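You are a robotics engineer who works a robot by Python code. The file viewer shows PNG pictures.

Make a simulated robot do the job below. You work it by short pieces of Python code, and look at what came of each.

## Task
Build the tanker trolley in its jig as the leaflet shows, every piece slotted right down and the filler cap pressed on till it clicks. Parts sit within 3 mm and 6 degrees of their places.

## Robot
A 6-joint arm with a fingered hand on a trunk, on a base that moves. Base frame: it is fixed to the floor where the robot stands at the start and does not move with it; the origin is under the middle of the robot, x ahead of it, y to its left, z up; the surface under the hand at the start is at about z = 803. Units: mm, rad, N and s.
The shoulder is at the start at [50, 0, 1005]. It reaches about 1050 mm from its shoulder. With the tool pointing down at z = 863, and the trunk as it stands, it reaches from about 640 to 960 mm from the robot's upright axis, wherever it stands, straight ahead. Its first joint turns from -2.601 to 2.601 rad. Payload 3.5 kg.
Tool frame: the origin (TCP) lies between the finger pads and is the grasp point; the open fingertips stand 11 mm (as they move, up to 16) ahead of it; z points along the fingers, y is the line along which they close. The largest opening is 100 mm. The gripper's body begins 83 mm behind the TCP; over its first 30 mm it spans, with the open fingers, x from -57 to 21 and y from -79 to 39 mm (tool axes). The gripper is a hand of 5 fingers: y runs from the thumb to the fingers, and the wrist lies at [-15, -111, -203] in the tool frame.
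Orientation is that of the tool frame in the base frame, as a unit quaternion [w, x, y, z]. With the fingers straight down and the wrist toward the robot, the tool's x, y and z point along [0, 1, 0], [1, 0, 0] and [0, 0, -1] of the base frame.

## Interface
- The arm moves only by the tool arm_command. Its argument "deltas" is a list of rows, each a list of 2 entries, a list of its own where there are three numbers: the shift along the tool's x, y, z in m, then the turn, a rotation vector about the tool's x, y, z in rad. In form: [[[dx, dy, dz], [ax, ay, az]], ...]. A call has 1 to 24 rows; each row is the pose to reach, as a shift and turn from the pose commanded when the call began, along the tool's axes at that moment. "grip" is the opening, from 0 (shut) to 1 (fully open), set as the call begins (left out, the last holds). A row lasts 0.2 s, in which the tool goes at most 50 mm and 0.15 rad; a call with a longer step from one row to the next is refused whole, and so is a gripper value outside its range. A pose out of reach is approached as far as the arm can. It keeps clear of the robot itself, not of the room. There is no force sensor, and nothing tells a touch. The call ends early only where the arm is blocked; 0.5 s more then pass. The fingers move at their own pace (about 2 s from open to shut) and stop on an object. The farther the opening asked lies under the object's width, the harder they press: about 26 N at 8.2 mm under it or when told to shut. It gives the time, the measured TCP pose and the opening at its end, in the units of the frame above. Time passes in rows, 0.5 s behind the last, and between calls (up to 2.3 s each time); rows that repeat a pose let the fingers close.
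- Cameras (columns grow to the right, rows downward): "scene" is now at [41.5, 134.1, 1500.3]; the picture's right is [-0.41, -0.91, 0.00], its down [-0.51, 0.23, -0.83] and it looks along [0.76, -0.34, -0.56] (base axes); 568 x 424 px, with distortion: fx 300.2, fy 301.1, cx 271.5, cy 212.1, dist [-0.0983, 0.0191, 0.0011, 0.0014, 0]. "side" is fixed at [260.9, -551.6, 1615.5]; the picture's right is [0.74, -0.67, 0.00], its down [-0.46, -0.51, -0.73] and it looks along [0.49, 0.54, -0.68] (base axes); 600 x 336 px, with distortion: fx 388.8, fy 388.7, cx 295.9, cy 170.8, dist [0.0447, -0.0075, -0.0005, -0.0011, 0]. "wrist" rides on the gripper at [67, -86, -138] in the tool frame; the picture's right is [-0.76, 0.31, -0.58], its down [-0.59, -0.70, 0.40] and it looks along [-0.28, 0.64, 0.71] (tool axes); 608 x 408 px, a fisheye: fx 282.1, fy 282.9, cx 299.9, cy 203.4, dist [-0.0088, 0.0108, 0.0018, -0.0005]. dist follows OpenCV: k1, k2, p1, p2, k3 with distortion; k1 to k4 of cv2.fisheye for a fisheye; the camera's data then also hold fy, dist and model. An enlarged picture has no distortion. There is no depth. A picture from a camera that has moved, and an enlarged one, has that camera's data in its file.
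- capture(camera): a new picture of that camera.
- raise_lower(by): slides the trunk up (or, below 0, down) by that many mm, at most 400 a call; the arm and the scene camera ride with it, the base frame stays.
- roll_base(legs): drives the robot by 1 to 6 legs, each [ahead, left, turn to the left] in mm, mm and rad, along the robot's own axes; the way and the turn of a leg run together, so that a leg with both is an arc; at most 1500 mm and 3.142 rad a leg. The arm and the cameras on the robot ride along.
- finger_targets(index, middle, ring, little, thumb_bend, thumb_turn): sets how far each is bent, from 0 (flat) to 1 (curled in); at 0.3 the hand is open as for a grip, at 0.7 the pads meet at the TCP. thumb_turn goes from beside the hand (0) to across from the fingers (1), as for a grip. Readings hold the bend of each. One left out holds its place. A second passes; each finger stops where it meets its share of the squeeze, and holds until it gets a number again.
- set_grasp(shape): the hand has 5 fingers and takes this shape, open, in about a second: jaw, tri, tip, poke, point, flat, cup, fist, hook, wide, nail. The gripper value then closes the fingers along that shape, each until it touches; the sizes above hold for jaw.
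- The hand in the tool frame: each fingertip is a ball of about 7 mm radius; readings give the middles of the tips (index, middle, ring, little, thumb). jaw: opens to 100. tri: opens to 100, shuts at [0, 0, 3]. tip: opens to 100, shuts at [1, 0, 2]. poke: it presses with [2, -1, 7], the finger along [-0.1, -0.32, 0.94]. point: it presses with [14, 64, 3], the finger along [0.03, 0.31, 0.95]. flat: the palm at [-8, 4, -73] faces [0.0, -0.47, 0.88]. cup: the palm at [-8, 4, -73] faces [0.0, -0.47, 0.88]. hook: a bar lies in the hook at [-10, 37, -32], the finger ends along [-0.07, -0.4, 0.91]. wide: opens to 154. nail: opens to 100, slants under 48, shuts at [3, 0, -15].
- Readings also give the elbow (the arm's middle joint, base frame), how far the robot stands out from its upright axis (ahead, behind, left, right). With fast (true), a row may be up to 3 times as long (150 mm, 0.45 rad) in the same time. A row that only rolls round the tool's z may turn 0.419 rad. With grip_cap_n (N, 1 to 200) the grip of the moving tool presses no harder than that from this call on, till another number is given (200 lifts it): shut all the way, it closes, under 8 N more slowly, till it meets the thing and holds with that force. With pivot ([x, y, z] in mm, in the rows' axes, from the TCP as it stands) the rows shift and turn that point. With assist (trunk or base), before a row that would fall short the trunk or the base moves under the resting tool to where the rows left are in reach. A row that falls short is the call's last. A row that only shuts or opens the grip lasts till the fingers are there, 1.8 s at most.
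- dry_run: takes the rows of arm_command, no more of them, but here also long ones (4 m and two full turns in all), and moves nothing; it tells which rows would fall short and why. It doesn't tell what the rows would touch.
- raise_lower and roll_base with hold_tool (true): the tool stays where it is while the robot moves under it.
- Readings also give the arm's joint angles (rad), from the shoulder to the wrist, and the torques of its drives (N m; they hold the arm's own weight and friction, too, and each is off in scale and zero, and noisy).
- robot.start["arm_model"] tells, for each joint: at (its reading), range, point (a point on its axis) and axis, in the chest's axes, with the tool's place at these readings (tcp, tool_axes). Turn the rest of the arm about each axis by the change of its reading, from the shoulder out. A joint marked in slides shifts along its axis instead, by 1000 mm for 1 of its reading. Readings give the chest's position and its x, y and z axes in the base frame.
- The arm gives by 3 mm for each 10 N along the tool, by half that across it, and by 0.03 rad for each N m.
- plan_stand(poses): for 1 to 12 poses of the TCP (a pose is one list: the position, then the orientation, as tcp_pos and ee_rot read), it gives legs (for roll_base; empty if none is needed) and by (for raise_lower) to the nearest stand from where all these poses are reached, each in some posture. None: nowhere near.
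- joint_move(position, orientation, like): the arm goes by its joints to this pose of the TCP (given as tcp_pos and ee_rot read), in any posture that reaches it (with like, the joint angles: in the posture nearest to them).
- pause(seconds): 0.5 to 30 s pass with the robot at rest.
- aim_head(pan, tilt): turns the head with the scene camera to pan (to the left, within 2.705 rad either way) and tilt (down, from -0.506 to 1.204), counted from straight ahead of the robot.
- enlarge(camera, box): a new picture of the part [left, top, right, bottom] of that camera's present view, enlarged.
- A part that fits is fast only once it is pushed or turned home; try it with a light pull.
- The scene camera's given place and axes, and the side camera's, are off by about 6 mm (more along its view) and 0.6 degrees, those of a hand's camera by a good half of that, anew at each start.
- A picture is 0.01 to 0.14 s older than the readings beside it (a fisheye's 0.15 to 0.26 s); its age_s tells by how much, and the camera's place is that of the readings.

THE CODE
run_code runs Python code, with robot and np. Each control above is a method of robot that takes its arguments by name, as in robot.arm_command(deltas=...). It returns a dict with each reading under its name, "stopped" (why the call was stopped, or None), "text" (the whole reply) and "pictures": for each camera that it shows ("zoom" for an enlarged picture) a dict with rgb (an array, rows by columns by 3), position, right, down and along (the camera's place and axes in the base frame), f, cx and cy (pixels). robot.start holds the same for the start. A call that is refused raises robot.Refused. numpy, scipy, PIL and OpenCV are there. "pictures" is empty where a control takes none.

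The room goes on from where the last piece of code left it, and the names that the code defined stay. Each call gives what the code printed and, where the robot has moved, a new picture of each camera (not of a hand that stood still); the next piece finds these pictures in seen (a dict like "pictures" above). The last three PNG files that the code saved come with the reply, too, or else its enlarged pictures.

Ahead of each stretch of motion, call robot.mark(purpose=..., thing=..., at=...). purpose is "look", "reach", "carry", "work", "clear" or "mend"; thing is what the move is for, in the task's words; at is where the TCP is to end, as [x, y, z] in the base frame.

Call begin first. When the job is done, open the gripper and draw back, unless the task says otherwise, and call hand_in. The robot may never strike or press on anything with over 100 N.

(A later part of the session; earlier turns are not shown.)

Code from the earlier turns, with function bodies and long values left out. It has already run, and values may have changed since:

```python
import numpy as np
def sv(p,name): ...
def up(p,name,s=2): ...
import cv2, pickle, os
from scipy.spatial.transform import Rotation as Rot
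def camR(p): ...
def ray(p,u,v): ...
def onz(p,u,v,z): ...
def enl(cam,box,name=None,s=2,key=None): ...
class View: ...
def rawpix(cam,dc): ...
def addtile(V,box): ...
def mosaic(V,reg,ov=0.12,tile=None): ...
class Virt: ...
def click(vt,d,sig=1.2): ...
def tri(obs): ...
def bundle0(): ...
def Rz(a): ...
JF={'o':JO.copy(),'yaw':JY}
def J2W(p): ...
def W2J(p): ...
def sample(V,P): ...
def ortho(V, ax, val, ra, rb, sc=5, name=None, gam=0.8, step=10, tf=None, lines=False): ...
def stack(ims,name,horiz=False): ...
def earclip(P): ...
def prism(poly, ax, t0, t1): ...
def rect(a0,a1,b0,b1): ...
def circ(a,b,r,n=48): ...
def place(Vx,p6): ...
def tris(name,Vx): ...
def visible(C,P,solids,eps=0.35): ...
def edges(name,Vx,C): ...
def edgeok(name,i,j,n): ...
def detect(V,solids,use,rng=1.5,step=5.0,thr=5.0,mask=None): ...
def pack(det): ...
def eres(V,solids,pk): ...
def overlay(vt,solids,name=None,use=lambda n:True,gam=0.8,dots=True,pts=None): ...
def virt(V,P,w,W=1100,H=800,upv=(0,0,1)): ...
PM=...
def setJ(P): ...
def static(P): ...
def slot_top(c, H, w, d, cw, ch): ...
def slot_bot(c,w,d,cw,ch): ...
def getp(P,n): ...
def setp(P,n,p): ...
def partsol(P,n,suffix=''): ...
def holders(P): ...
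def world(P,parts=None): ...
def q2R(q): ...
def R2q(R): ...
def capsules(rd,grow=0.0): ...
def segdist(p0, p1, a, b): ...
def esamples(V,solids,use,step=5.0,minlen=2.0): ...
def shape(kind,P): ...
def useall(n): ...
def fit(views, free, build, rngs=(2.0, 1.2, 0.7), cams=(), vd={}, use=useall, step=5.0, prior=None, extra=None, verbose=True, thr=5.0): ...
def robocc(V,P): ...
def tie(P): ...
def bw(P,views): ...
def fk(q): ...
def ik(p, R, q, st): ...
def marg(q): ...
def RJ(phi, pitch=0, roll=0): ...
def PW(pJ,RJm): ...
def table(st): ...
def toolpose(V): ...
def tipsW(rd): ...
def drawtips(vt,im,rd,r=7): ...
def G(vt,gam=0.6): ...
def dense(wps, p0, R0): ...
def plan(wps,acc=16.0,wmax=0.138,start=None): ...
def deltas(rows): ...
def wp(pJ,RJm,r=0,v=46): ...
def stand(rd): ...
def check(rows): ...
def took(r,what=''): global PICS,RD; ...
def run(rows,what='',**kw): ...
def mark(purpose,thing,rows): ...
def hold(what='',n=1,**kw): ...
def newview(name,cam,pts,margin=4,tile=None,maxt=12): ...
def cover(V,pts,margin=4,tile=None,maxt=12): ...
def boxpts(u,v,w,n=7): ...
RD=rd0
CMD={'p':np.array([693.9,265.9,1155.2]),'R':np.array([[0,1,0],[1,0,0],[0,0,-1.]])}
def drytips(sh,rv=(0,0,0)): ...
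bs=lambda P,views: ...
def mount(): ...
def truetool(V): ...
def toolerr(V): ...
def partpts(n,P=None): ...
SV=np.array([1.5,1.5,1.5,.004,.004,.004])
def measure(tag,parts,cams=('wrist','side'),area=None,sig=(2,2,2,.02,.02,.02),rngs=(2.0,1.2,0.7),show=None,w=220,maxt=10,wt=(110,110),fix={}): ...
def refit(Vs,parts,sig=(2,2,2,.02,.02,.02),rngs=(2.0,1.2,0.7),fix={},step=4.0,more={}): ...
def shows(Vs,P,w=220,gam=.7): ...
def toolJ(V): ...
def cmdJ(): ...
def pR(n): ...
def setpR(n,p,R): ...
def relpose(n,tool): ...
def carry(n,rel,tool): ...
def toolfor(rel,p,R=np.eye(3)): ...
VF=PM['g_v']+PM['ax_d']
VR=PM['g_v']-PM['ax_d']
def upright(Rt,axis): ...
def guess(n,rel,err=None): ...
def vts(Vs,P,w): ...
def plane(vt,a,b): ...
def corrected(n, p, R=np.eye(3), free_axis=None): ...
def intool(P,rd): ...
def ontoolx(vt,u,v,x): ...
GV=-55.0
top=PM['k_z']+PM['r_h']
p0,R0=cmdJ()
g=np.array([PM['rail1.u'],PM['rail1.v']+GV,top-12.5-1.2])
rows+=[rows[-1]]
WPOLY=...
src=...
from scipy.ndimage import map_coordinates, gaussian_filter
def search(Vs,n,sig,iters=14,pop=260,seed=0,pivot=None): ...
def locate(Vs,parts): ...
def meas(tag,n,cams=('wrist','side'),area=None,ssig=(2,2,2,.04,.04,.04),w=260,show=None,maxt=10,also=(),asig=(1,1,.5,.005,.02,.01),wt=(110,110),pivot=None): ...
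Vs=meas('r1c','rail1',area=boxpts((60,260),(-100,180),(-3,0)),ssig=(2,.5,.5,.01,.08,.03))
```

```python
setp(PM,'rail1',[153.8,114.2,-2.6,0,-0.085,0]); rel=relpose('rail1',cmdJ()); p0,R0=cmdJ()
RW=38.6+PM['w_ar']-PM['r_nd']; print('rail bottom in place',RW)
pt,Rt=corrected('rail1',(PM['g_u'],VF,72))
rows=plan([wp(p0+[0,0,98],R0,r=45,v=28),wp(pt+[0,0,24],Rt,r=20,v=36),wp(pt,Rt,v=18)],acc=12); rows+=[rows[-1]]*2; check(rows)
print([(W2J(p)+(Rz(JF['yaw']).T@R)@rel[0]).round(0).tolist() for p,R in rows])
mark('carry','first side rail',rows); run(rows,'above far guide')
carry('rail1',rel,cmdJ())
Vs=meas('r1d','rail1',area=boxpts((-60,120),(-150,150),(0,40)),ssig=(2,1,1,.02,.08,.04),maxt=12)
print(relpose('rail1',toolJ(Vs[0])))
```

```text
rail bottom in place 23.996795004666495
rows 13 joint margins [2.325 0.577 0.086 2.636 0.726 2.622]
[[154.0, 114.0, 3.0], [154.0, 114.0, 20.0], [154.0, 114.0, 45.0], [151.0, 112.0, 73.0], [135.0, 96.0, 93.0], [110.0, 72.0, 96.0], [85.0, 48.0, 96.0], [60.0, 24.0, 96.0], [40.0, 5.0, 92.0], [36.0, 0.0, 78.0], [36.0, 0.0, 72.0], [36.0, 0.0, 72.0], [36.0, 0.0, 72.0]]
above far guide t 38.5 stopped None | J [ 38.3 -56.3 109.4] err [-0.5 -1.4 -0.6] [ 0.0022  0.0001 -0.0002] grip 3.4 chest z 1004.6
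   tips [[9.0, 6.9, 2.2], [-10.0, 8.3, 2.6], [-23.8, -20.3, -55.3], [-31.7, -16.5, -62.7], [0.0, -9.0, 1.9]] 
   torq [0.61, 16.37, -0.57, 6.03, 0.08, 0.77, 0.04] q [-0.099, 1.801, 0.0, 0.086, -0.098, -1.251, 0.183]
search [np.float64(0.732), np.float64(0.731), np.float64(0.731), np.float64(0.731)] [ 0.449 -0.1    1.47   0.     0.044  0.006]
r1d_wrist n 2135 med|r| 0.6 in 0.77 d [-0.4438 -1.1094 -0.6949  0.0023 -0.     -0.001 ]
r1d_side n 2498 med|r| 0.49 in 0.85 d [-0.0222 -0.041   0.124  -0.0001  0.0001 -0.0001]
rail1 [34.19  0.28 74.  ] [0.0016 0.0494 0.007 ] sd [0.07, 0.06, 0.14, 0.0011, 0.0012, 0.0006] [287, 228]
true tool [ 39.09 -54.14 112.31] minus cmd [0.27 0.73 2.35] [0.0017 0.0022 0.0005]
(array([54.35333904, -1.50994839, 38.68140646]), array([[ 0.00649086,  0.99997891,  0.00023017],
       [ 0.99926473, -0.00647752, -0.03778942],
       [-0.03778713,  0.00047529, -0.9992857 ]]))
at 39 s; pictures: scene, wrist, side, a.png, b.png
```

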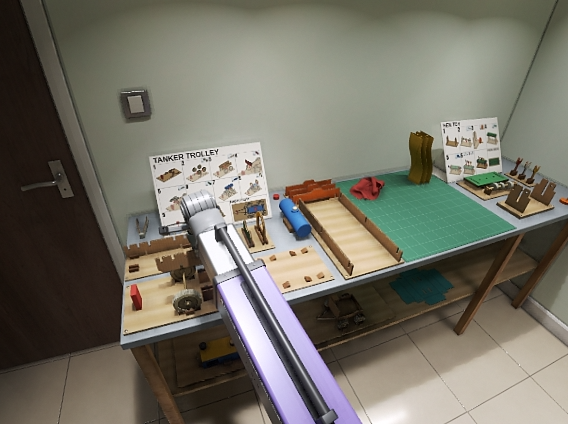

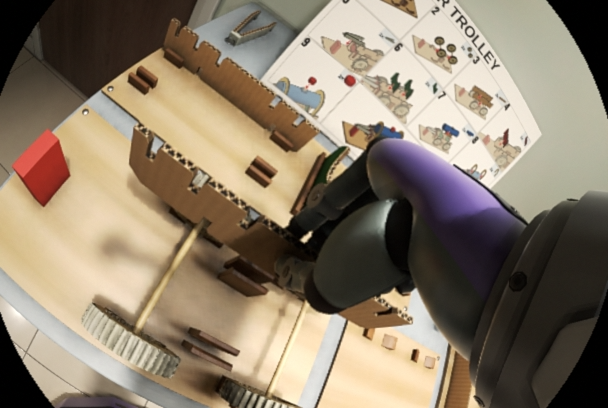

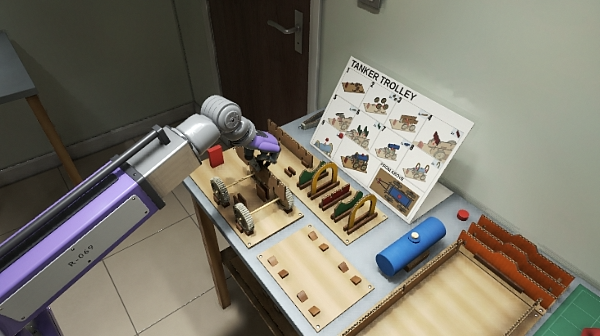

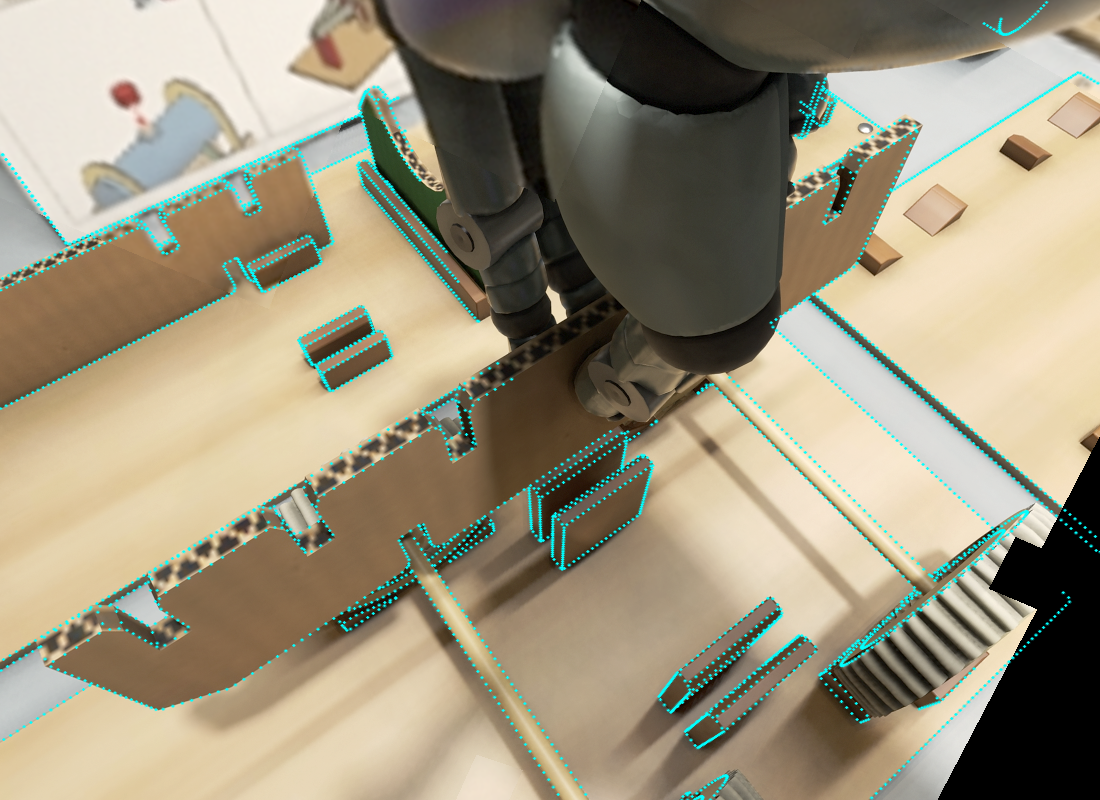

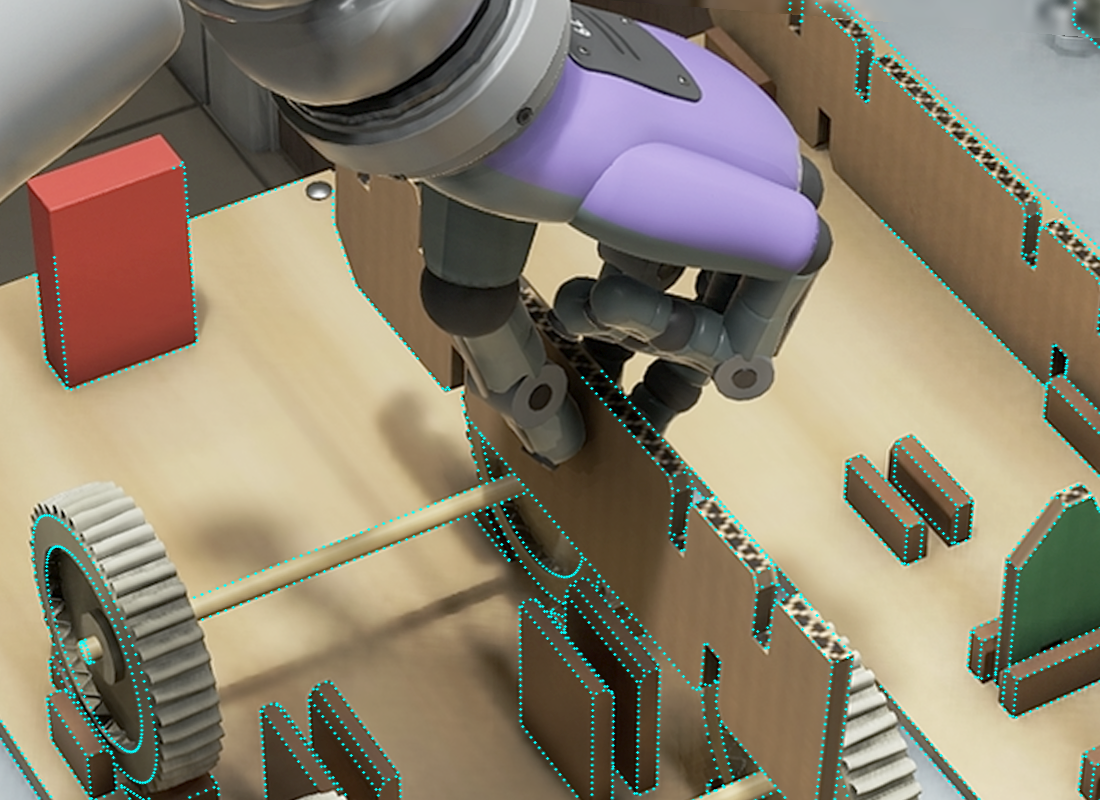

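```python
rel=relpose('rail1',cmdJ())
p1,R1=corrected('rail1',(PM['g_u'],VF,64)); p2,R2=corrected('rail1',(PM['g_u'],VF,45.5))
rows=plan([wp(p1,R1,r=4,v=12),wp(p2,R2,v=12)],acc=8,wmax=0.06); rows+=[rows[-1]]*2; check(rows)
mark('carry','first side rail',rows); run(rows,'mouth far guide')
carry('rail1',rel,cmdJ())
Vs=meas('r1e','rail1',area=boxpts((-60,120),(-150,150),(0,40)),ssig=(1.5,1,1,.01,.02,.02),maxt=12,show=J2W((35,-50,50)),w=240,also=('ws1','ws2'),asig=(1,.5,.3,0,.003,.003))
```

```text
rows 8 joint margins [2.459 0.611 0.069 2.736 0.765 2.788]
mouth far guide t 40.2 stopped None | J [ 38.3 -53.6  83.1] err [0.1 1.4 1.3] [ 0.0028 -0.0015  0.0014] grip 3.4 chest z 1004.6
   tips [[9.0, 6.9, 2.2], [-10.0, 8.3, 2.6], [-23.8, -20.3, -55.3], [-31.7, -16.5, -62.7], [0.0, -9.0, 1.9]] 
   torq [0.6, 16.1, -0.64, 5.22, 0.02, 0.77, 0.07] q [-0.105, 1.749, 0.0, 0.068, -0.12, -1.148, 0.209]
search [np.float64(0.733), np.float64(0.732), np.float64(0.731), np.float64(0.73)] [ 0.268  0.219  0.393  0.    -0.007 -0.003]
r1e_wrist n 1590 med|r| 0.55 in 0.8 d [-0.2667 -1.5577 -1.7678  0.      0.0027 -0.0006]
r1e_side n 2397 med|r| 0.45 in 0.87 d [-0.0264 -0.021   0.1208 -0.0001  0.0001 -0.    ]
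rail1 [35.84  0.26 46.71] [-0.001   0.0006 -0.0022] sd [0.07, 0.06, 0.14, 0.0011, 0.0012, 0.0005] [291, 211]
ws1 [ 0.03  0.19 38.51] [ 0.     -0.0032 -0.0016] sd [0.04, 0.06, 0.09, 0.0, 0.0011, 0.001] [191, 196]
ws2 [   0.35 -118.9    38.63] [0.     0.0004 0.0006] sd [0.04, 0.05, 0.07, 0.0, 0.001, 0.0009] [150, 242]
true tool [ 38.69 -53.94  84.64] minus cmd [0.49 1.05 2.91] [ 0.0036  0.0006 -0.0001]
at 40 s; pictures: scene, wrist, side, a.png, b.png
```

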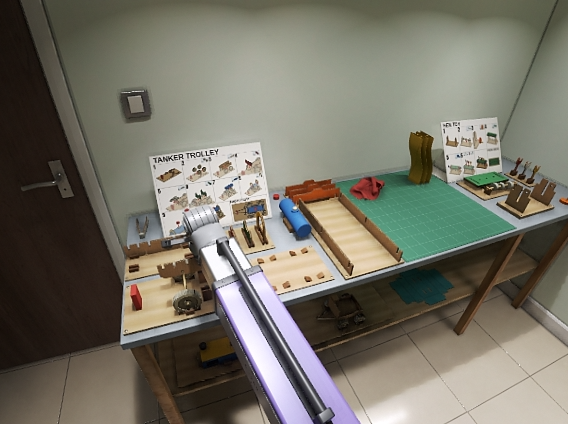

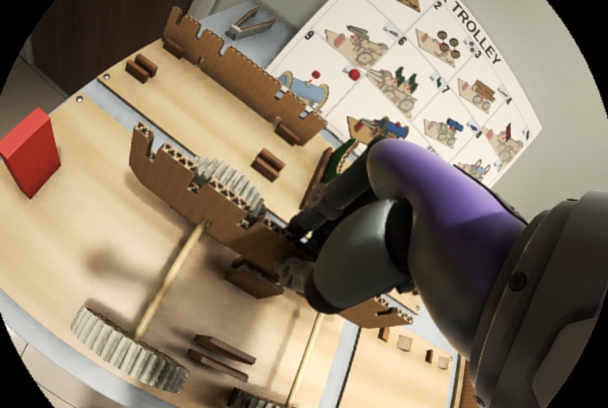

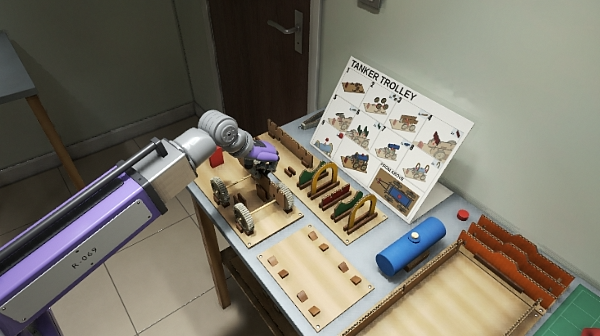

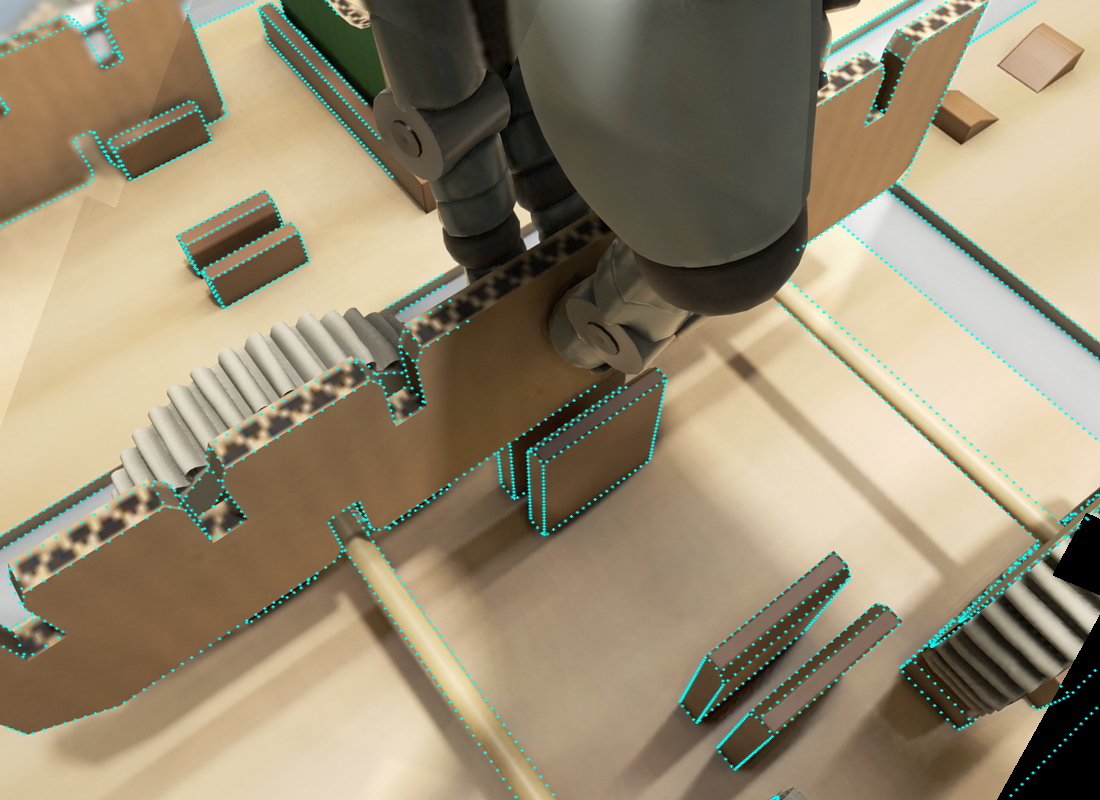

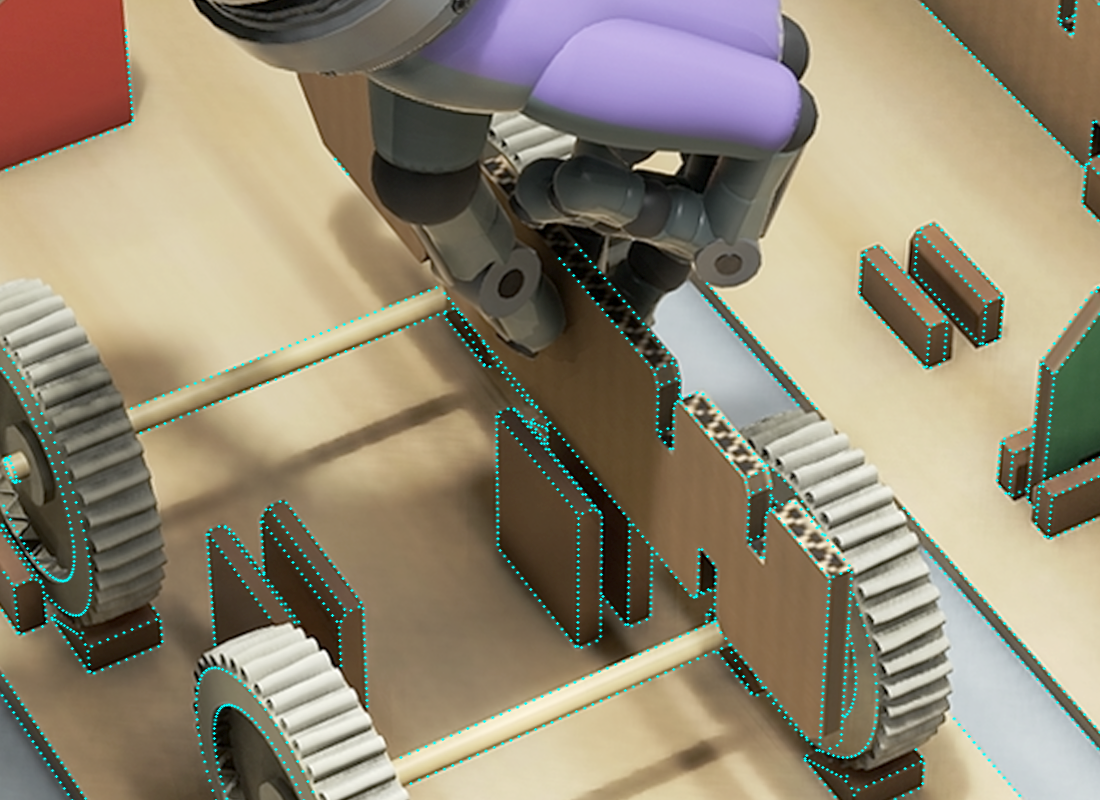

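```python
rel=relpose('rail1',cmdJ())
p2,R2=corrected('rail1',(PM['g_u'],VF,RW-0.8))
rows=plan([wp(p2,R2,v=6)],acc=4); rows+=[rows[-1]]; check(rows)
mark('carry','first side rail',rows); run(rows,'rail1 down')
carry('rail1',rel,cmdJ())
Vs=meas('r1f','rail1',area=boxpts((-60,120),(-150,150),(0,40)),ssig=(1,1,1.5,.01,.02,.02),maxt=12,show=J2W((35,-50,40)),w=240)
```

```text
rows 7 joint margins [2.459 0.667 0.065 2.736 0.862 2.786]
rail1 down t 41.7 stopped None | J [ 38.1 -55.7  60.2] err [-0.1 -0.6  2. ] [ 0.0032 -0.0023 -0.0009] grip 3.4 chest z 1004.7
   tips [[9.0, 6.9, 2.2], [-10.0, 8.3, 2.6], [-23.8, -20.3, -55.3], [-31.7, -16.5, -62.7], [0.0, -9.0, 1.9]] 
   torq [0.43, 14.17, -0.67, 3.59, 0.03, 0.31, 0.03] q [-0.105, 1.707, 0.0, 0.065, -0.122, -1.105, 0.215]
search [np.float64(0.737), np.float64(0.736), np.float64(0.736), np.float64(0.736)] [ 0.094 -0.444  1.118  0.     0.003 -0.002]
r1f_wrist n 1769 med|r| 0.55 in 0.8 d [ 1.7126 -1.6923 -1.5705  0.0018  0.0002 -0.0005]
r1f_side n 2248 med|r| 0.48 in 0.87 d [-0.0187 -0.0255  0.1266 -0.0001  0.0001 -0.    ]
rail1 [35.77 -0.3  24.13] [-0.0024  0.0034 -0.0023] sd [0.07, 0.05, 0.14, 0.0011, 0.0013, 0.0005] [280, 175]
true tool [ 38.73 -54.54  62.04] minus cmd [0.53 0.6  3.88] [ 0.0013  0.0007 -0.0032]
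at 42 s; pictures: scene, wrist, side, a.png, b.png
```

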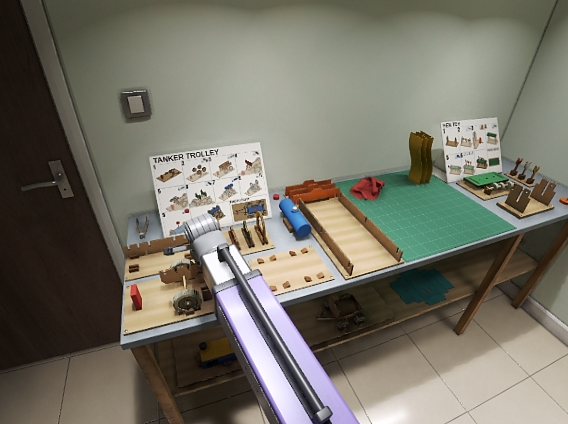

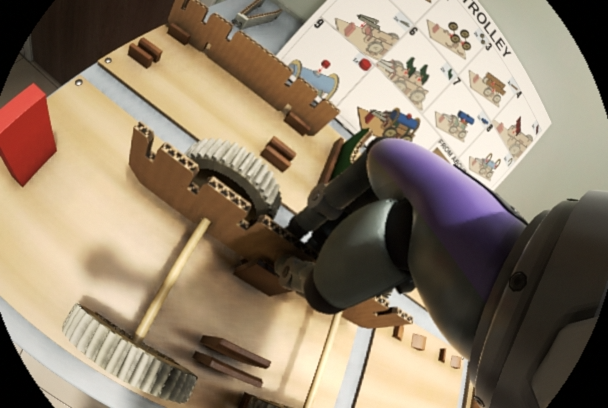

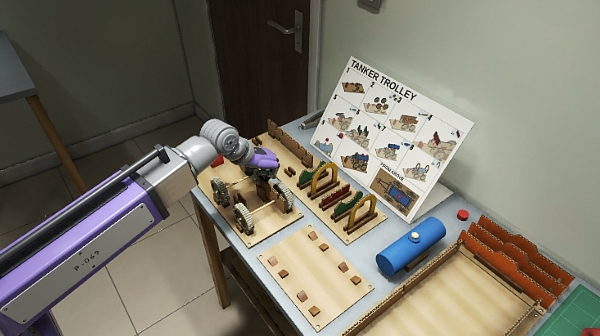

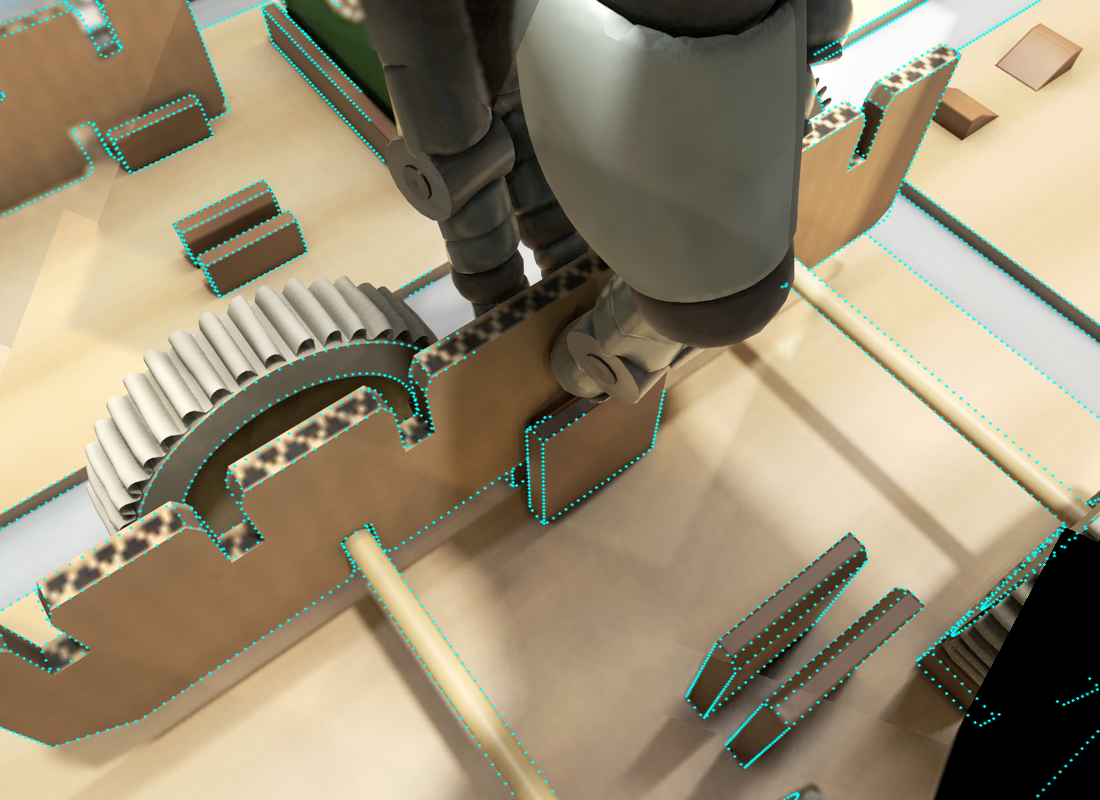

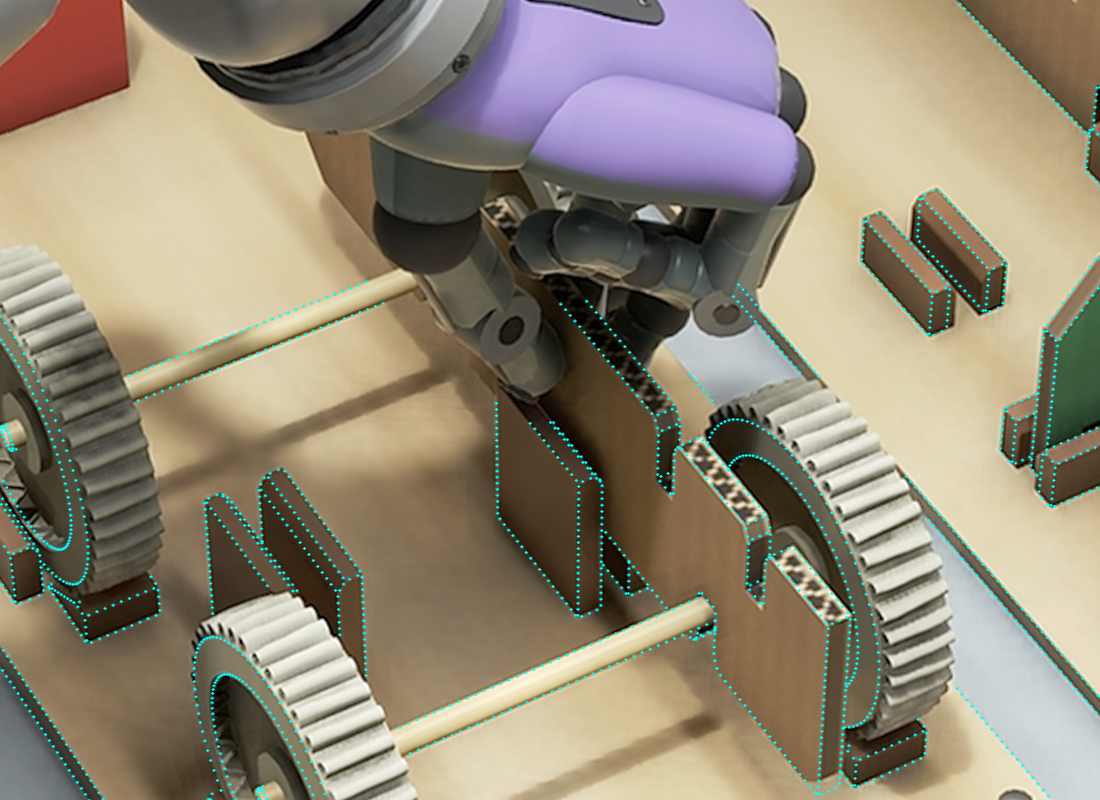

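```python
print('rel',rel)
for pit in(0,10,20):
    pt,Rt=np.array([-33.,-55,58]),RJ(0,-pit,0); Rl=Rot.from_rotvec([0,0.04,0]).as_matrix(); Rt=Rl@Rt
    rows=plan([wp((-33,-55,120),Rt),wp(pt,Rt)]); check(rows); print(Rt[:,2].round(2),robot.dry_run(deltas=deltas(rows))['text'][:260])
```

```text
rel (array([55.27345994, -1.50626389, 35.01783297]), array([[ 0.00481272,  0.99998834, -0.00039509],
       [ 0.99937753, -0.00482359, -0.03494701],
       [-0.03494851, -0.00022665, -0.99938909]]))
rows 7 joint margins [ 2.433  0.57  -0.003  2.725  0.76   2.765]
[-0.04  0.   -1.  ] would fall short: row 6, 7 (row 6: joint 3 at its end (1 is at the shoulder); short by 20.0 mm and 0.0 rad; the last pose is in reach with the trunk moved by -50.0 mm; with assist the robot looks for a place from which the rows are in reach)
fingertips at the 
rows 7 joint margins [2.361 0.576 0.006 2.536 0.719 2.733]
[-0.04 -0.17 -0.98] every row is in reach
fingertips at the last pose, as now bent (base frame): [[630.0, 78.0, 866.0], [629.0, 59.0, 868.0], [603.0, 58.0, 928.0], [606.0, 50.0, 938.0], [613.0, 70.0, 868.0]]
rows 7 joint margins [2.293 0.59  0.016 2.357 0.681 2.713]
[-0.04 -0.34 -0.94] every row is in reach
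fingertips at the last pose, as now bent (base frame): [[629.0, 77.0, 864.0], [629.0, 59.0, 870.0], [604.0, 68.0, 930.0], [607.0, 62.0, 940.0], [613.0, 70.0, 868.0]]
at 42 s; pictures: scene, wrist, side
```

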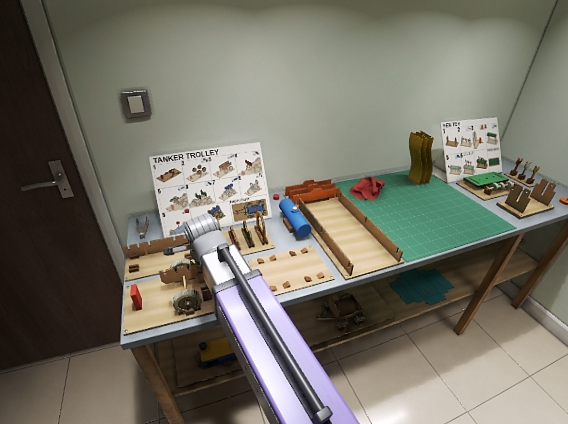

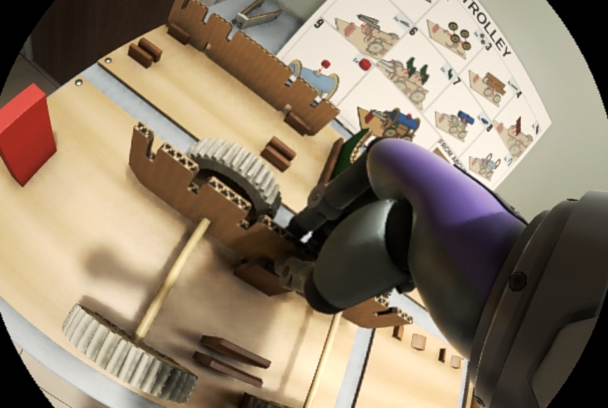

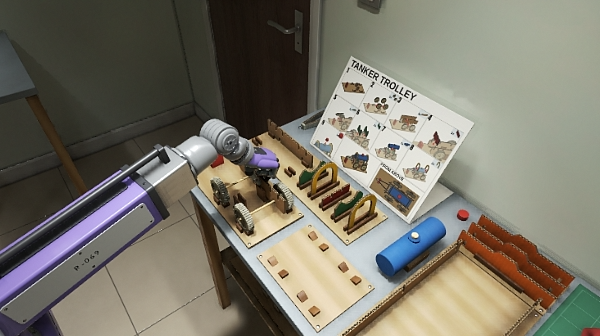

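```python
p0,R0=cmdJ(); R2_=RJ(0,-18); g=np.array([PM['rail2.u']+0.8,PM['rail2.v']+GV-0.5,top-12.5-2.2])
rows=plan([wp(p0+[0,0,52],R0,r=22,v=28),wp(g+[0,0,72],R2_,r=35),wp(g,R2_,v=24)]); rows+=[rows[-1]]; check(rows)
print([W2J(p).round(0).tolist() for p,R in rows])
mark('clear','first side rail',rows[1][0]); hold('open',grip=0.24)
mark('reach','second side rail',rows); run(rows,'at rail2')
Vs=meas('r2a','rail1',cams=('side','wrist'),area=boxpts((100,260),(-100,180),(-3,50)),ssig=(1,.5,.5,.003,.03,.015),show=J2W((100,0,40)),w=360,also=('rail2',),asig=(.3,.3,.1,.001,.003,.002))
```

```text
rows 12 joint margins [2.273 0.621 0.05  2.339 0.803 2.624]
[[38.0, -55.0, 65.0], [38.0, -55.0, 87.0], [52.0, -46.0, 109.0], [88.0, -24.0, 109.0], [125.0, -0.0, 108.0], [162.0, 23.0, 108.0], [198.0, 46.0, 106.0], [217.0, 58.0, 85.0], [219.0, 59.0, 62.0], [219.0, 59.0, 42.0], [219.0, 59.0, 34.0], [219.0, 59.0, 34.0]]
open t 43.9 stopped None | J [ 37.5 -54.5  57.6] err [-0.7  0.7 -0.6] [ 0.0003  0.0004 -0.0008] grip 25.2 chest z 1004.6
   tips [[9.3, 19.7, 4.2], [-9.5, 18.5, 4.3], [-24.1, -17.0, -41.1], [-33.0, -16.2, -49.5], [-1.2, -20.0, 2.8]] 
   torq [0.21, 16.06, -0.62, 4.1, 0.01, 0.75, 0.02] q [-0.105, 1.705, 0.0, 0.065, -0.122, -1.105, 0.215]
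at rail2 t 47.4 stopped None | J [217.8  58.2  34.8] err [-1.2 -0.5  0.3] [-0.0012 -0.0008  0.0035] grip 25.0 chest z 1004.6
   tips [[9.3, 19.7, 4.2], [-9.5, 18.5, 4.3], [-24.1, -17.0, -41.1], [-33.0, -16.2, -49.5], [-0.1, -20.1, 2.9]] 
   torq [0.28, 21.62, -0.66, 2.14, -0.47, 0.63, 0.09] q [-0.293, 1.625, 0.0, 0.276, -0.52, -1.126, 0.374]
search [np.float64(0.374), np.float64(0.373), np.float64(0.373), np.float64(0.373)] [ 0.036 -0.006  0.043 -0.    -0.002  0.001]
r2a_side n 3079 med|r| 0.41 in 0.87 d [-0.0016 -0.0272 -0.1207  0.     -0.0001  0.0002]
r2a_wrist n 1075 med|r| 0.69 in 0.77 d [ 0.5514 -0.1302 -0.3053 -0.0017 -0.0004 -0.0006]
rail1 [35.09 -1.11 25.4 ] [-0.0016  0.0134 -0.0028] sd [0.5, 1.01, 1.01, 0.002, 0.0017, 0.001] [363, 0]
rail2 [217.95 114.02  -2.86] [-0.0002  0.0026  0.0001] sd [0.07, 0.05, 0.07, 0.0006, 0.0014, 0.0005] [211, 240]
true tool [217.06  59.36  35.84] minus cmd [-1.9   0.65  1.36] [ 0.0013 -0.0021  0.0029]
at 47 s; pictures: scene, wrist, side, a.png, b.png
```

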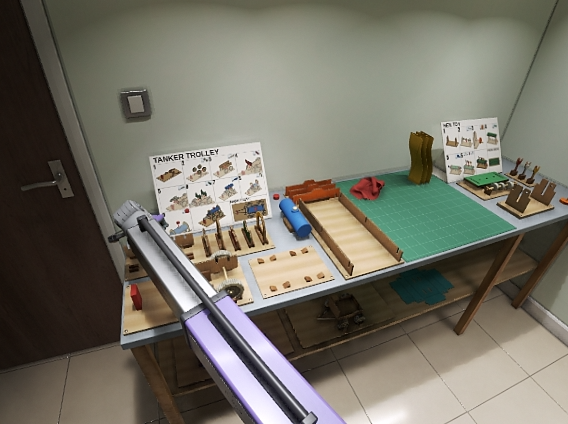

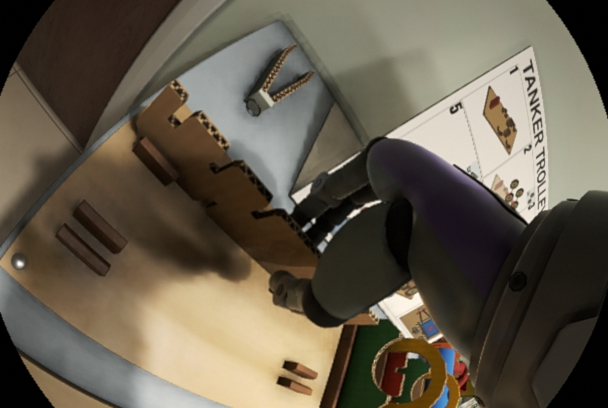

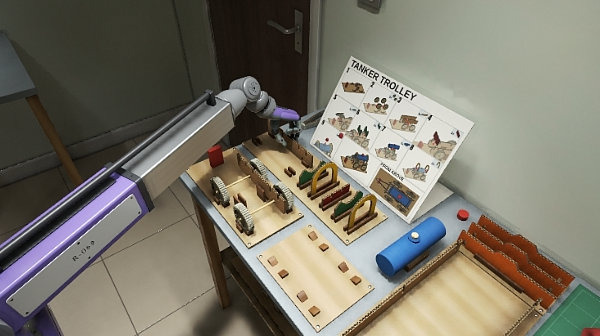

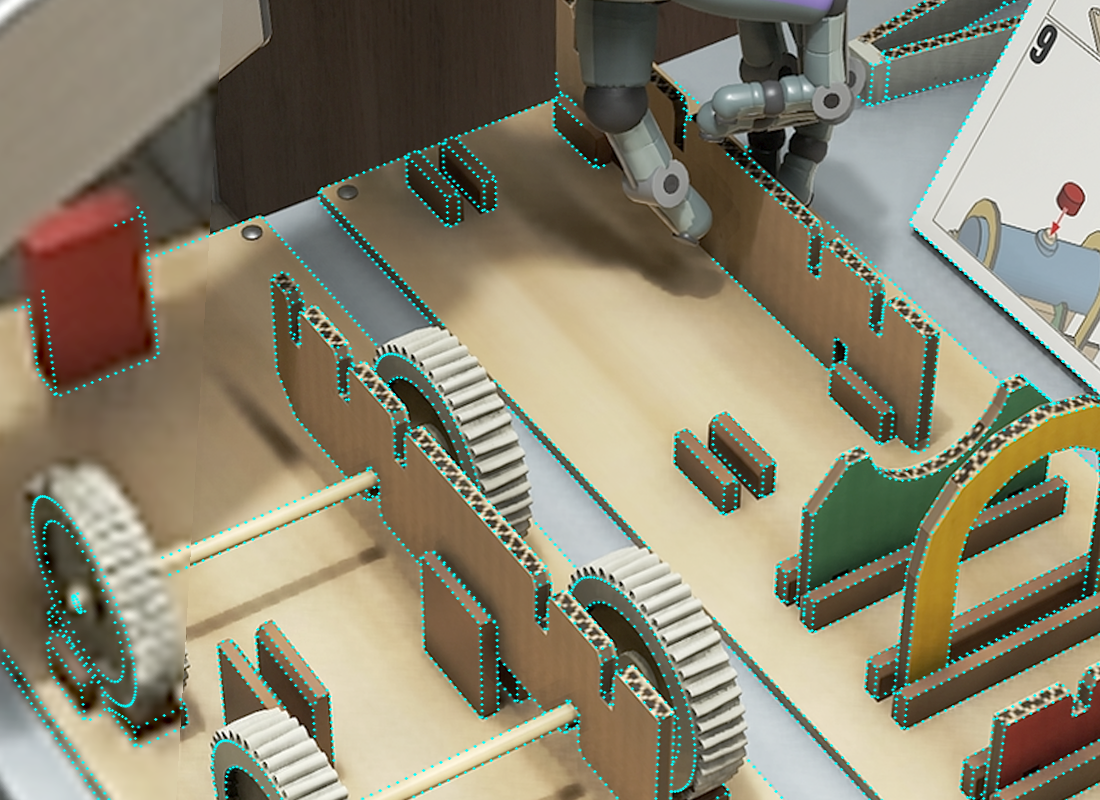

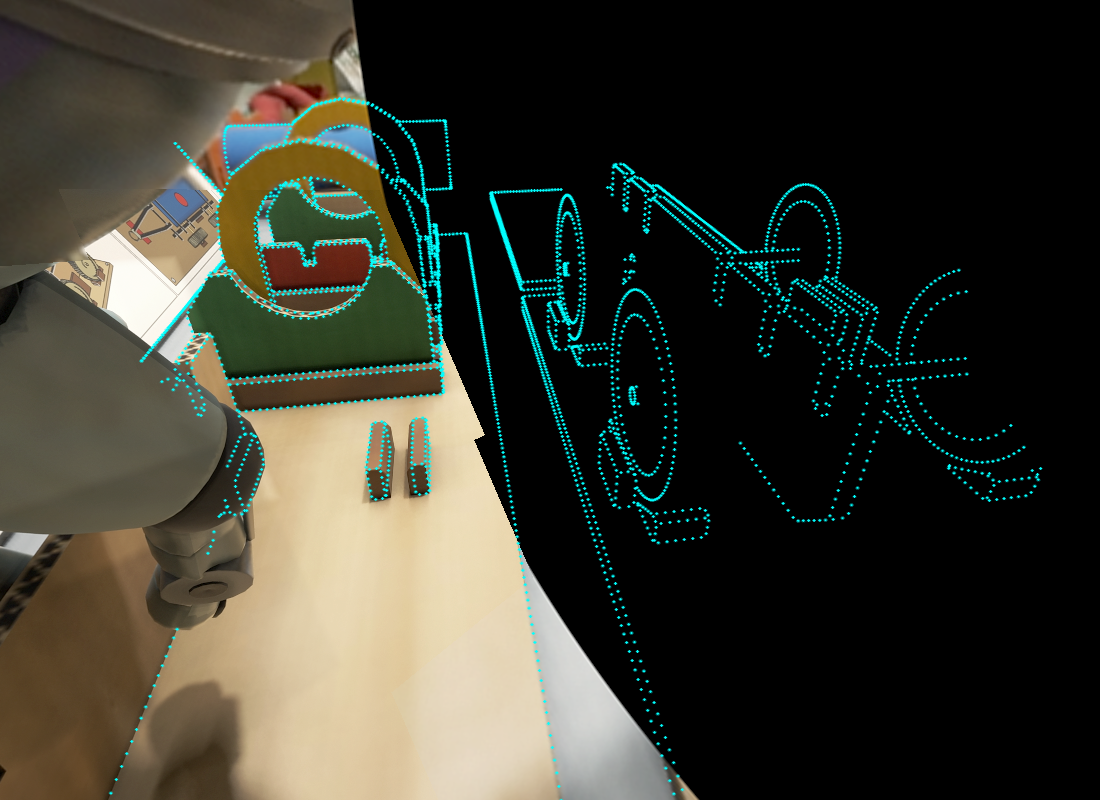

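```python
setp(PM,'rail1',[35.7,-0.1,24.1,0,0.008,-0.0025])
mark('reach','second side rail',CMD['p']); hold('close',grip=0.0,grip_cap_n=12); print(RD['bend'])
Vs=meas('r2b','rail2',area=boxpts((100,260),(-100,180),(-3,0)),ssig=(2,.7,.7,.015,.08,.03))
print(relpose('rail2',toolJ(Vs[0])))
```

```text
close t 49.1 stopped None | J [218.3  58.4  34.3] err [-0.7 -0.3 -0.2] [-0.0012 -0.0008  0.0035] grip 5.5 chest z 1004.6
   tips [[7.8, 11.5, 2.2], [-9.0, 10.0, 3.6], [-23.8, -17.2, -41.7], [-32.6, -16.6, -49.8], [0.0, -7.1, 1.7]] 
   torq [0.25, 22.16, -0.39, 1.75, -0.4, 0.64, 0.06] q [-0.293, 1.623, 0.0, 0.278, -0.52, -1.124, 0.374]
[0.66, 0.67, 0.94, 0.96, 0.71, 1.0]
search [np.float64(0.72), np.float64(0.718), np.float64(0.717), np.float64(0.716)] [-2.17  -0.263  0.181 -0.005 -0.073  0.001]
r2b_wrist n 1112 med|r| 0.64 in 0.76 d [ 1.7801  1.8223 -2.1927 -0.0007  0.0006 -0.0018]
r2b_side n 2532 med|r| 0.44 in 0.85 d [-0.0177  0.0134 -0.0311  0.      0.      0.0001]
rail2 [218.17 113.79  -2.18] [-0.0004 -0.0783  0.001 ] sd [0.09, 0.07, 0.13, 0.0011, 0.0015, 0.0007] [262, 208]
true tool [217.14  59.11  36.21] minus cmd [-1.81  0.4   1.72] [ 0.0018 -0.0022  0.0028]
(array([63.82597282,  1.0937455 , 19.72700821]), array([[-0.02506426,  0.95174557, -0.30586296],
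       [ 0.99710575,  0.00183304, -0.07600504],
       [-0.0717768 , -0.30688273, -0.94903692]]))
at 49 s; pictures: scene, wrist, side, a.png, b.png
```

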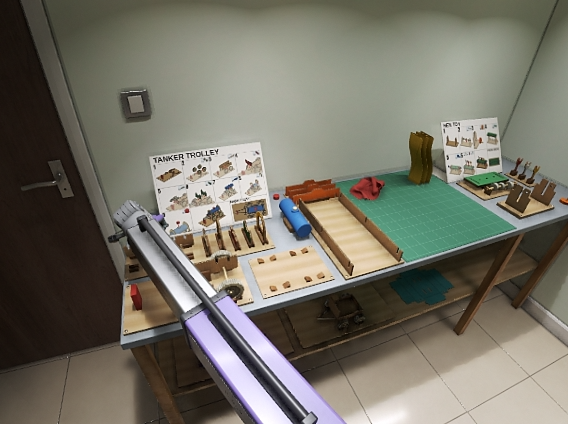

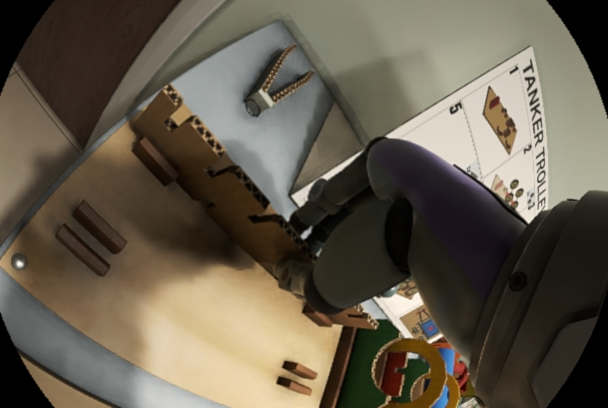

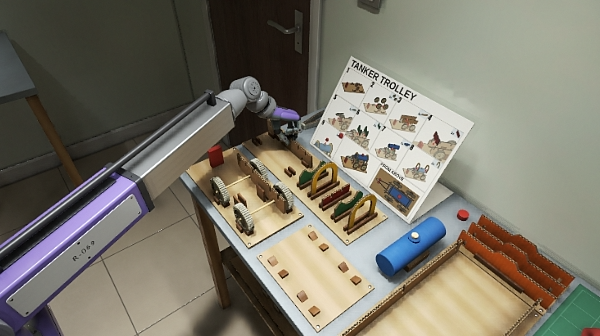

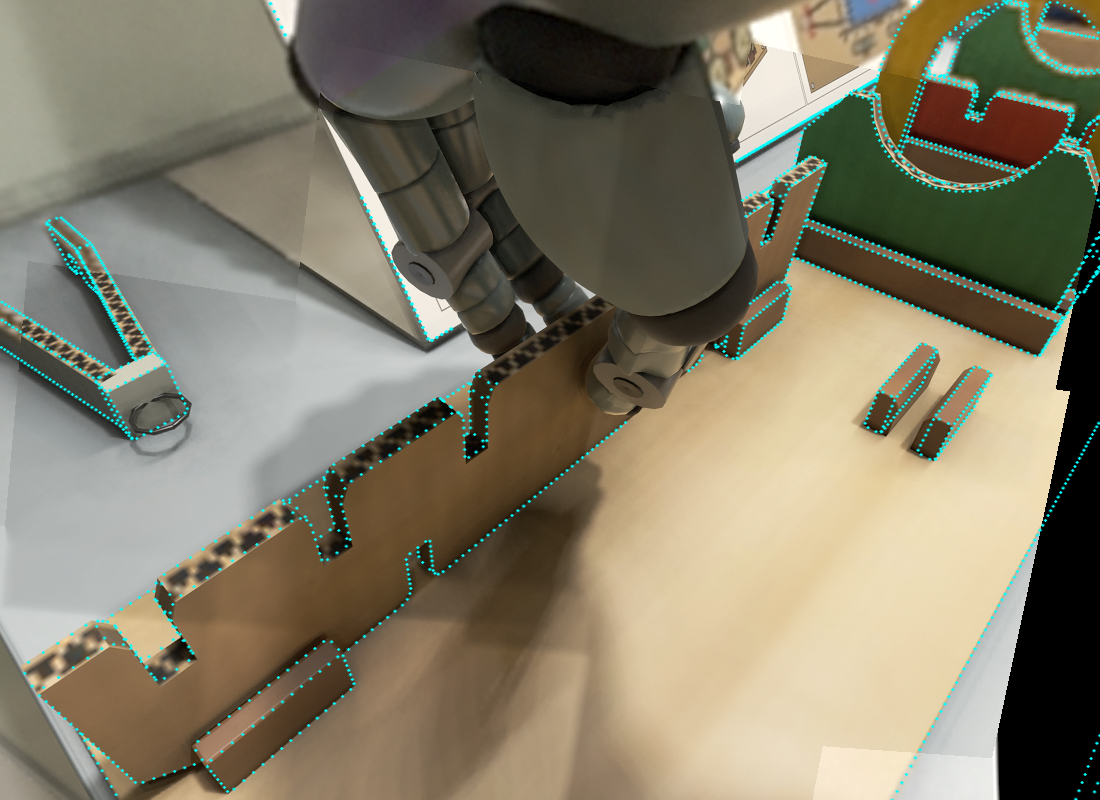

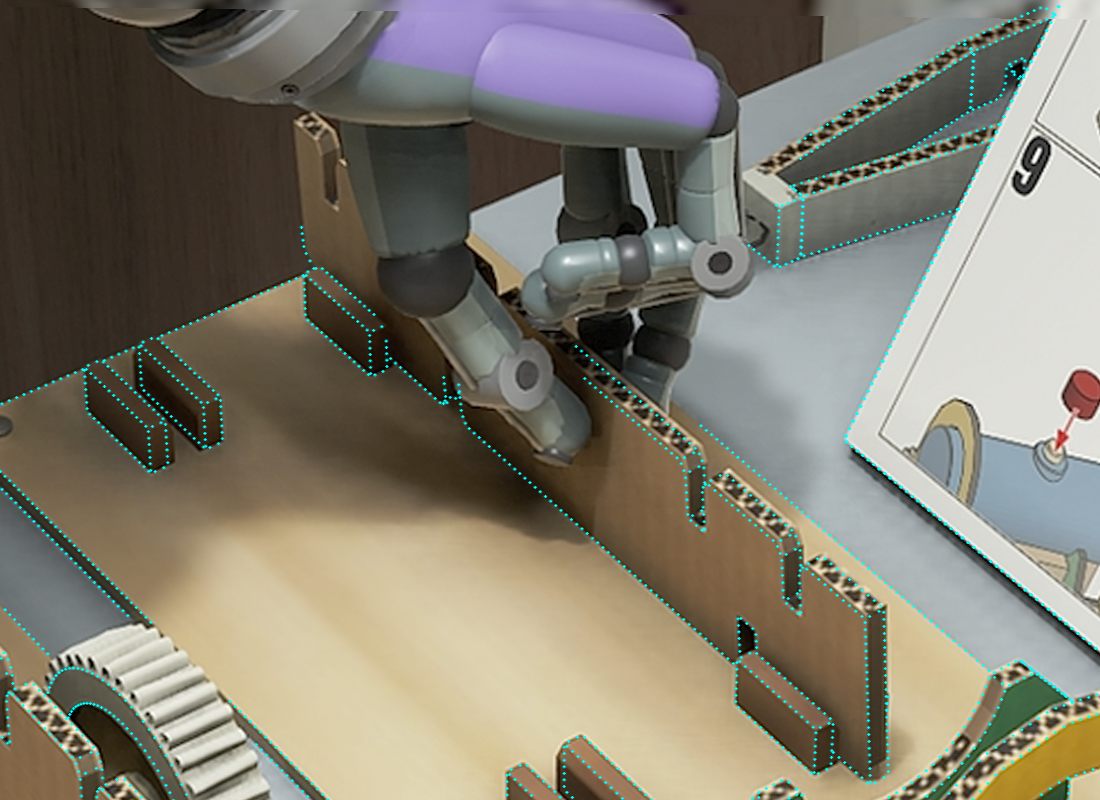

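```python
rel=relpose('rail2',cmdJ()); p0,R0=cmdJ()
pt,Rt=corrected('rail2',(-PM['g_u'],VF,80))
rows=[(CMD['p'],CMD['R'])]+plan([wp(p0+[0,0,102],R0,r=45,v=28),wp(pt+[0,0,19],Rt,r=18,v=42),wp(pt,Rt,v=18)],acc=12); rows+=[rows[-1]]*2; check(rows)
print([(W2J(p)+(Rz(JF['yaw']).T@R)@rel[0]).round(0).tolist() for p,R in rows])
mark('carry','second side rail',rows); run(rows,'above near guide')
carry('rail2',rel,cmdJ())
Vs=meas('r2c','rail2',area=boxpts((-80,80),(-150,150),(0,40)),ssig=(3,1.5,1.5,.02,.08,.04),maxt=12,also=('rail1',),asig=(1,.5,.3,.003,.02,.01))
print(relpose('rail2',toolJ(Vs[0])))
```

```text
rows 16 joint margins [2.273 0.557 0.034 2.339 0.623 2.624]
[[218.0, 114.0, -2.0], [218.0, 114.0, 4.0], [218.0, 114.0, 21.0], [218.0, 114.0, 48.0], [215.0, 112.0, 77.0], [191.0, 102.0, 98.0], [153.0, 85.0, 100.0], [115.0, 67.0, 99.0], [77.0, 50.0, 99.0], [38.0, 33.0, 99.0], [2.0, 17.0, 99.0], [-25.0, 5.0, 98.0], [-35.0, 0.0, 86.0], [-36.0, 0.0, 80.0], [-36.0, 0.0, 80.0], [-36.0, 0.0, 80.0]]
above near guide t 53.1 stopped None | J [-32.5 -53.3 117. ] err [-0.4  1.7  0.5] [-0.0021 -0.0021  0.0023] grip 4.8 chest z 1004.6
   tips [[7.8, 11.5, 2.2], [-8.6, 9.3, 3.7], [-22.4, -18.6, -55.5], [-32.1, -16.8, -61.8], [-0.5, -6.3, 1.2]] 
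   torq [0.14, 14.51, -0.55, 7.23, -0.46, 0.63, 0.11] q [-0.255, 1.826, 0.0, 0.033, -0.436, -1.353, 0.209]
search [np.float64(0.773), np.float64(0.772), np.float64(0.771), np.float64(0.768)] [ 4.812  0.341  0.057  0.002  0.055 -0.125]
r2c_wrist n 2605 med|r| 0.64 in 0.78 d [ 1.6168  0.9472  1.1803  0.0005 -0.0004 -0.0008]
r2c_side n 2242 med|r| 0.45 in 0.85 d [-0.02   -0.0161  0.0398  0.     -0.      0.0001]
rail2 [-27.32  -0.18  79.47] [-0.002   0.0648 -0.1284] sd [0.07, 0.06, 0.12, 0.0009, 0.0011, 0.0006] [319, 228]
rail1 [35.56 -0.31 24.38] [-0.0015  0.0142 -0.0026] sd [0.11, 0.08, 0.11, 0.0012, 0.0019, 0.0008] [137, 256]
true tool [-31.79 -55.13 118.22] minus cmd [ 0.35 -0.16  1.75] [-0.001  -0.0046  0.0022]
(array([64.10487918,  7.36813867, 19.42238901]), array([[-0.1254453 ,  0.94185226, -0.31173353],
       [ 0.99159357,  0.12907471, -0.00905085],
       [ 0.03171235, -0.31024835, -0.95012646]]))
at 53 s; pictures: scene, wrist, side, a.png, b.png
```

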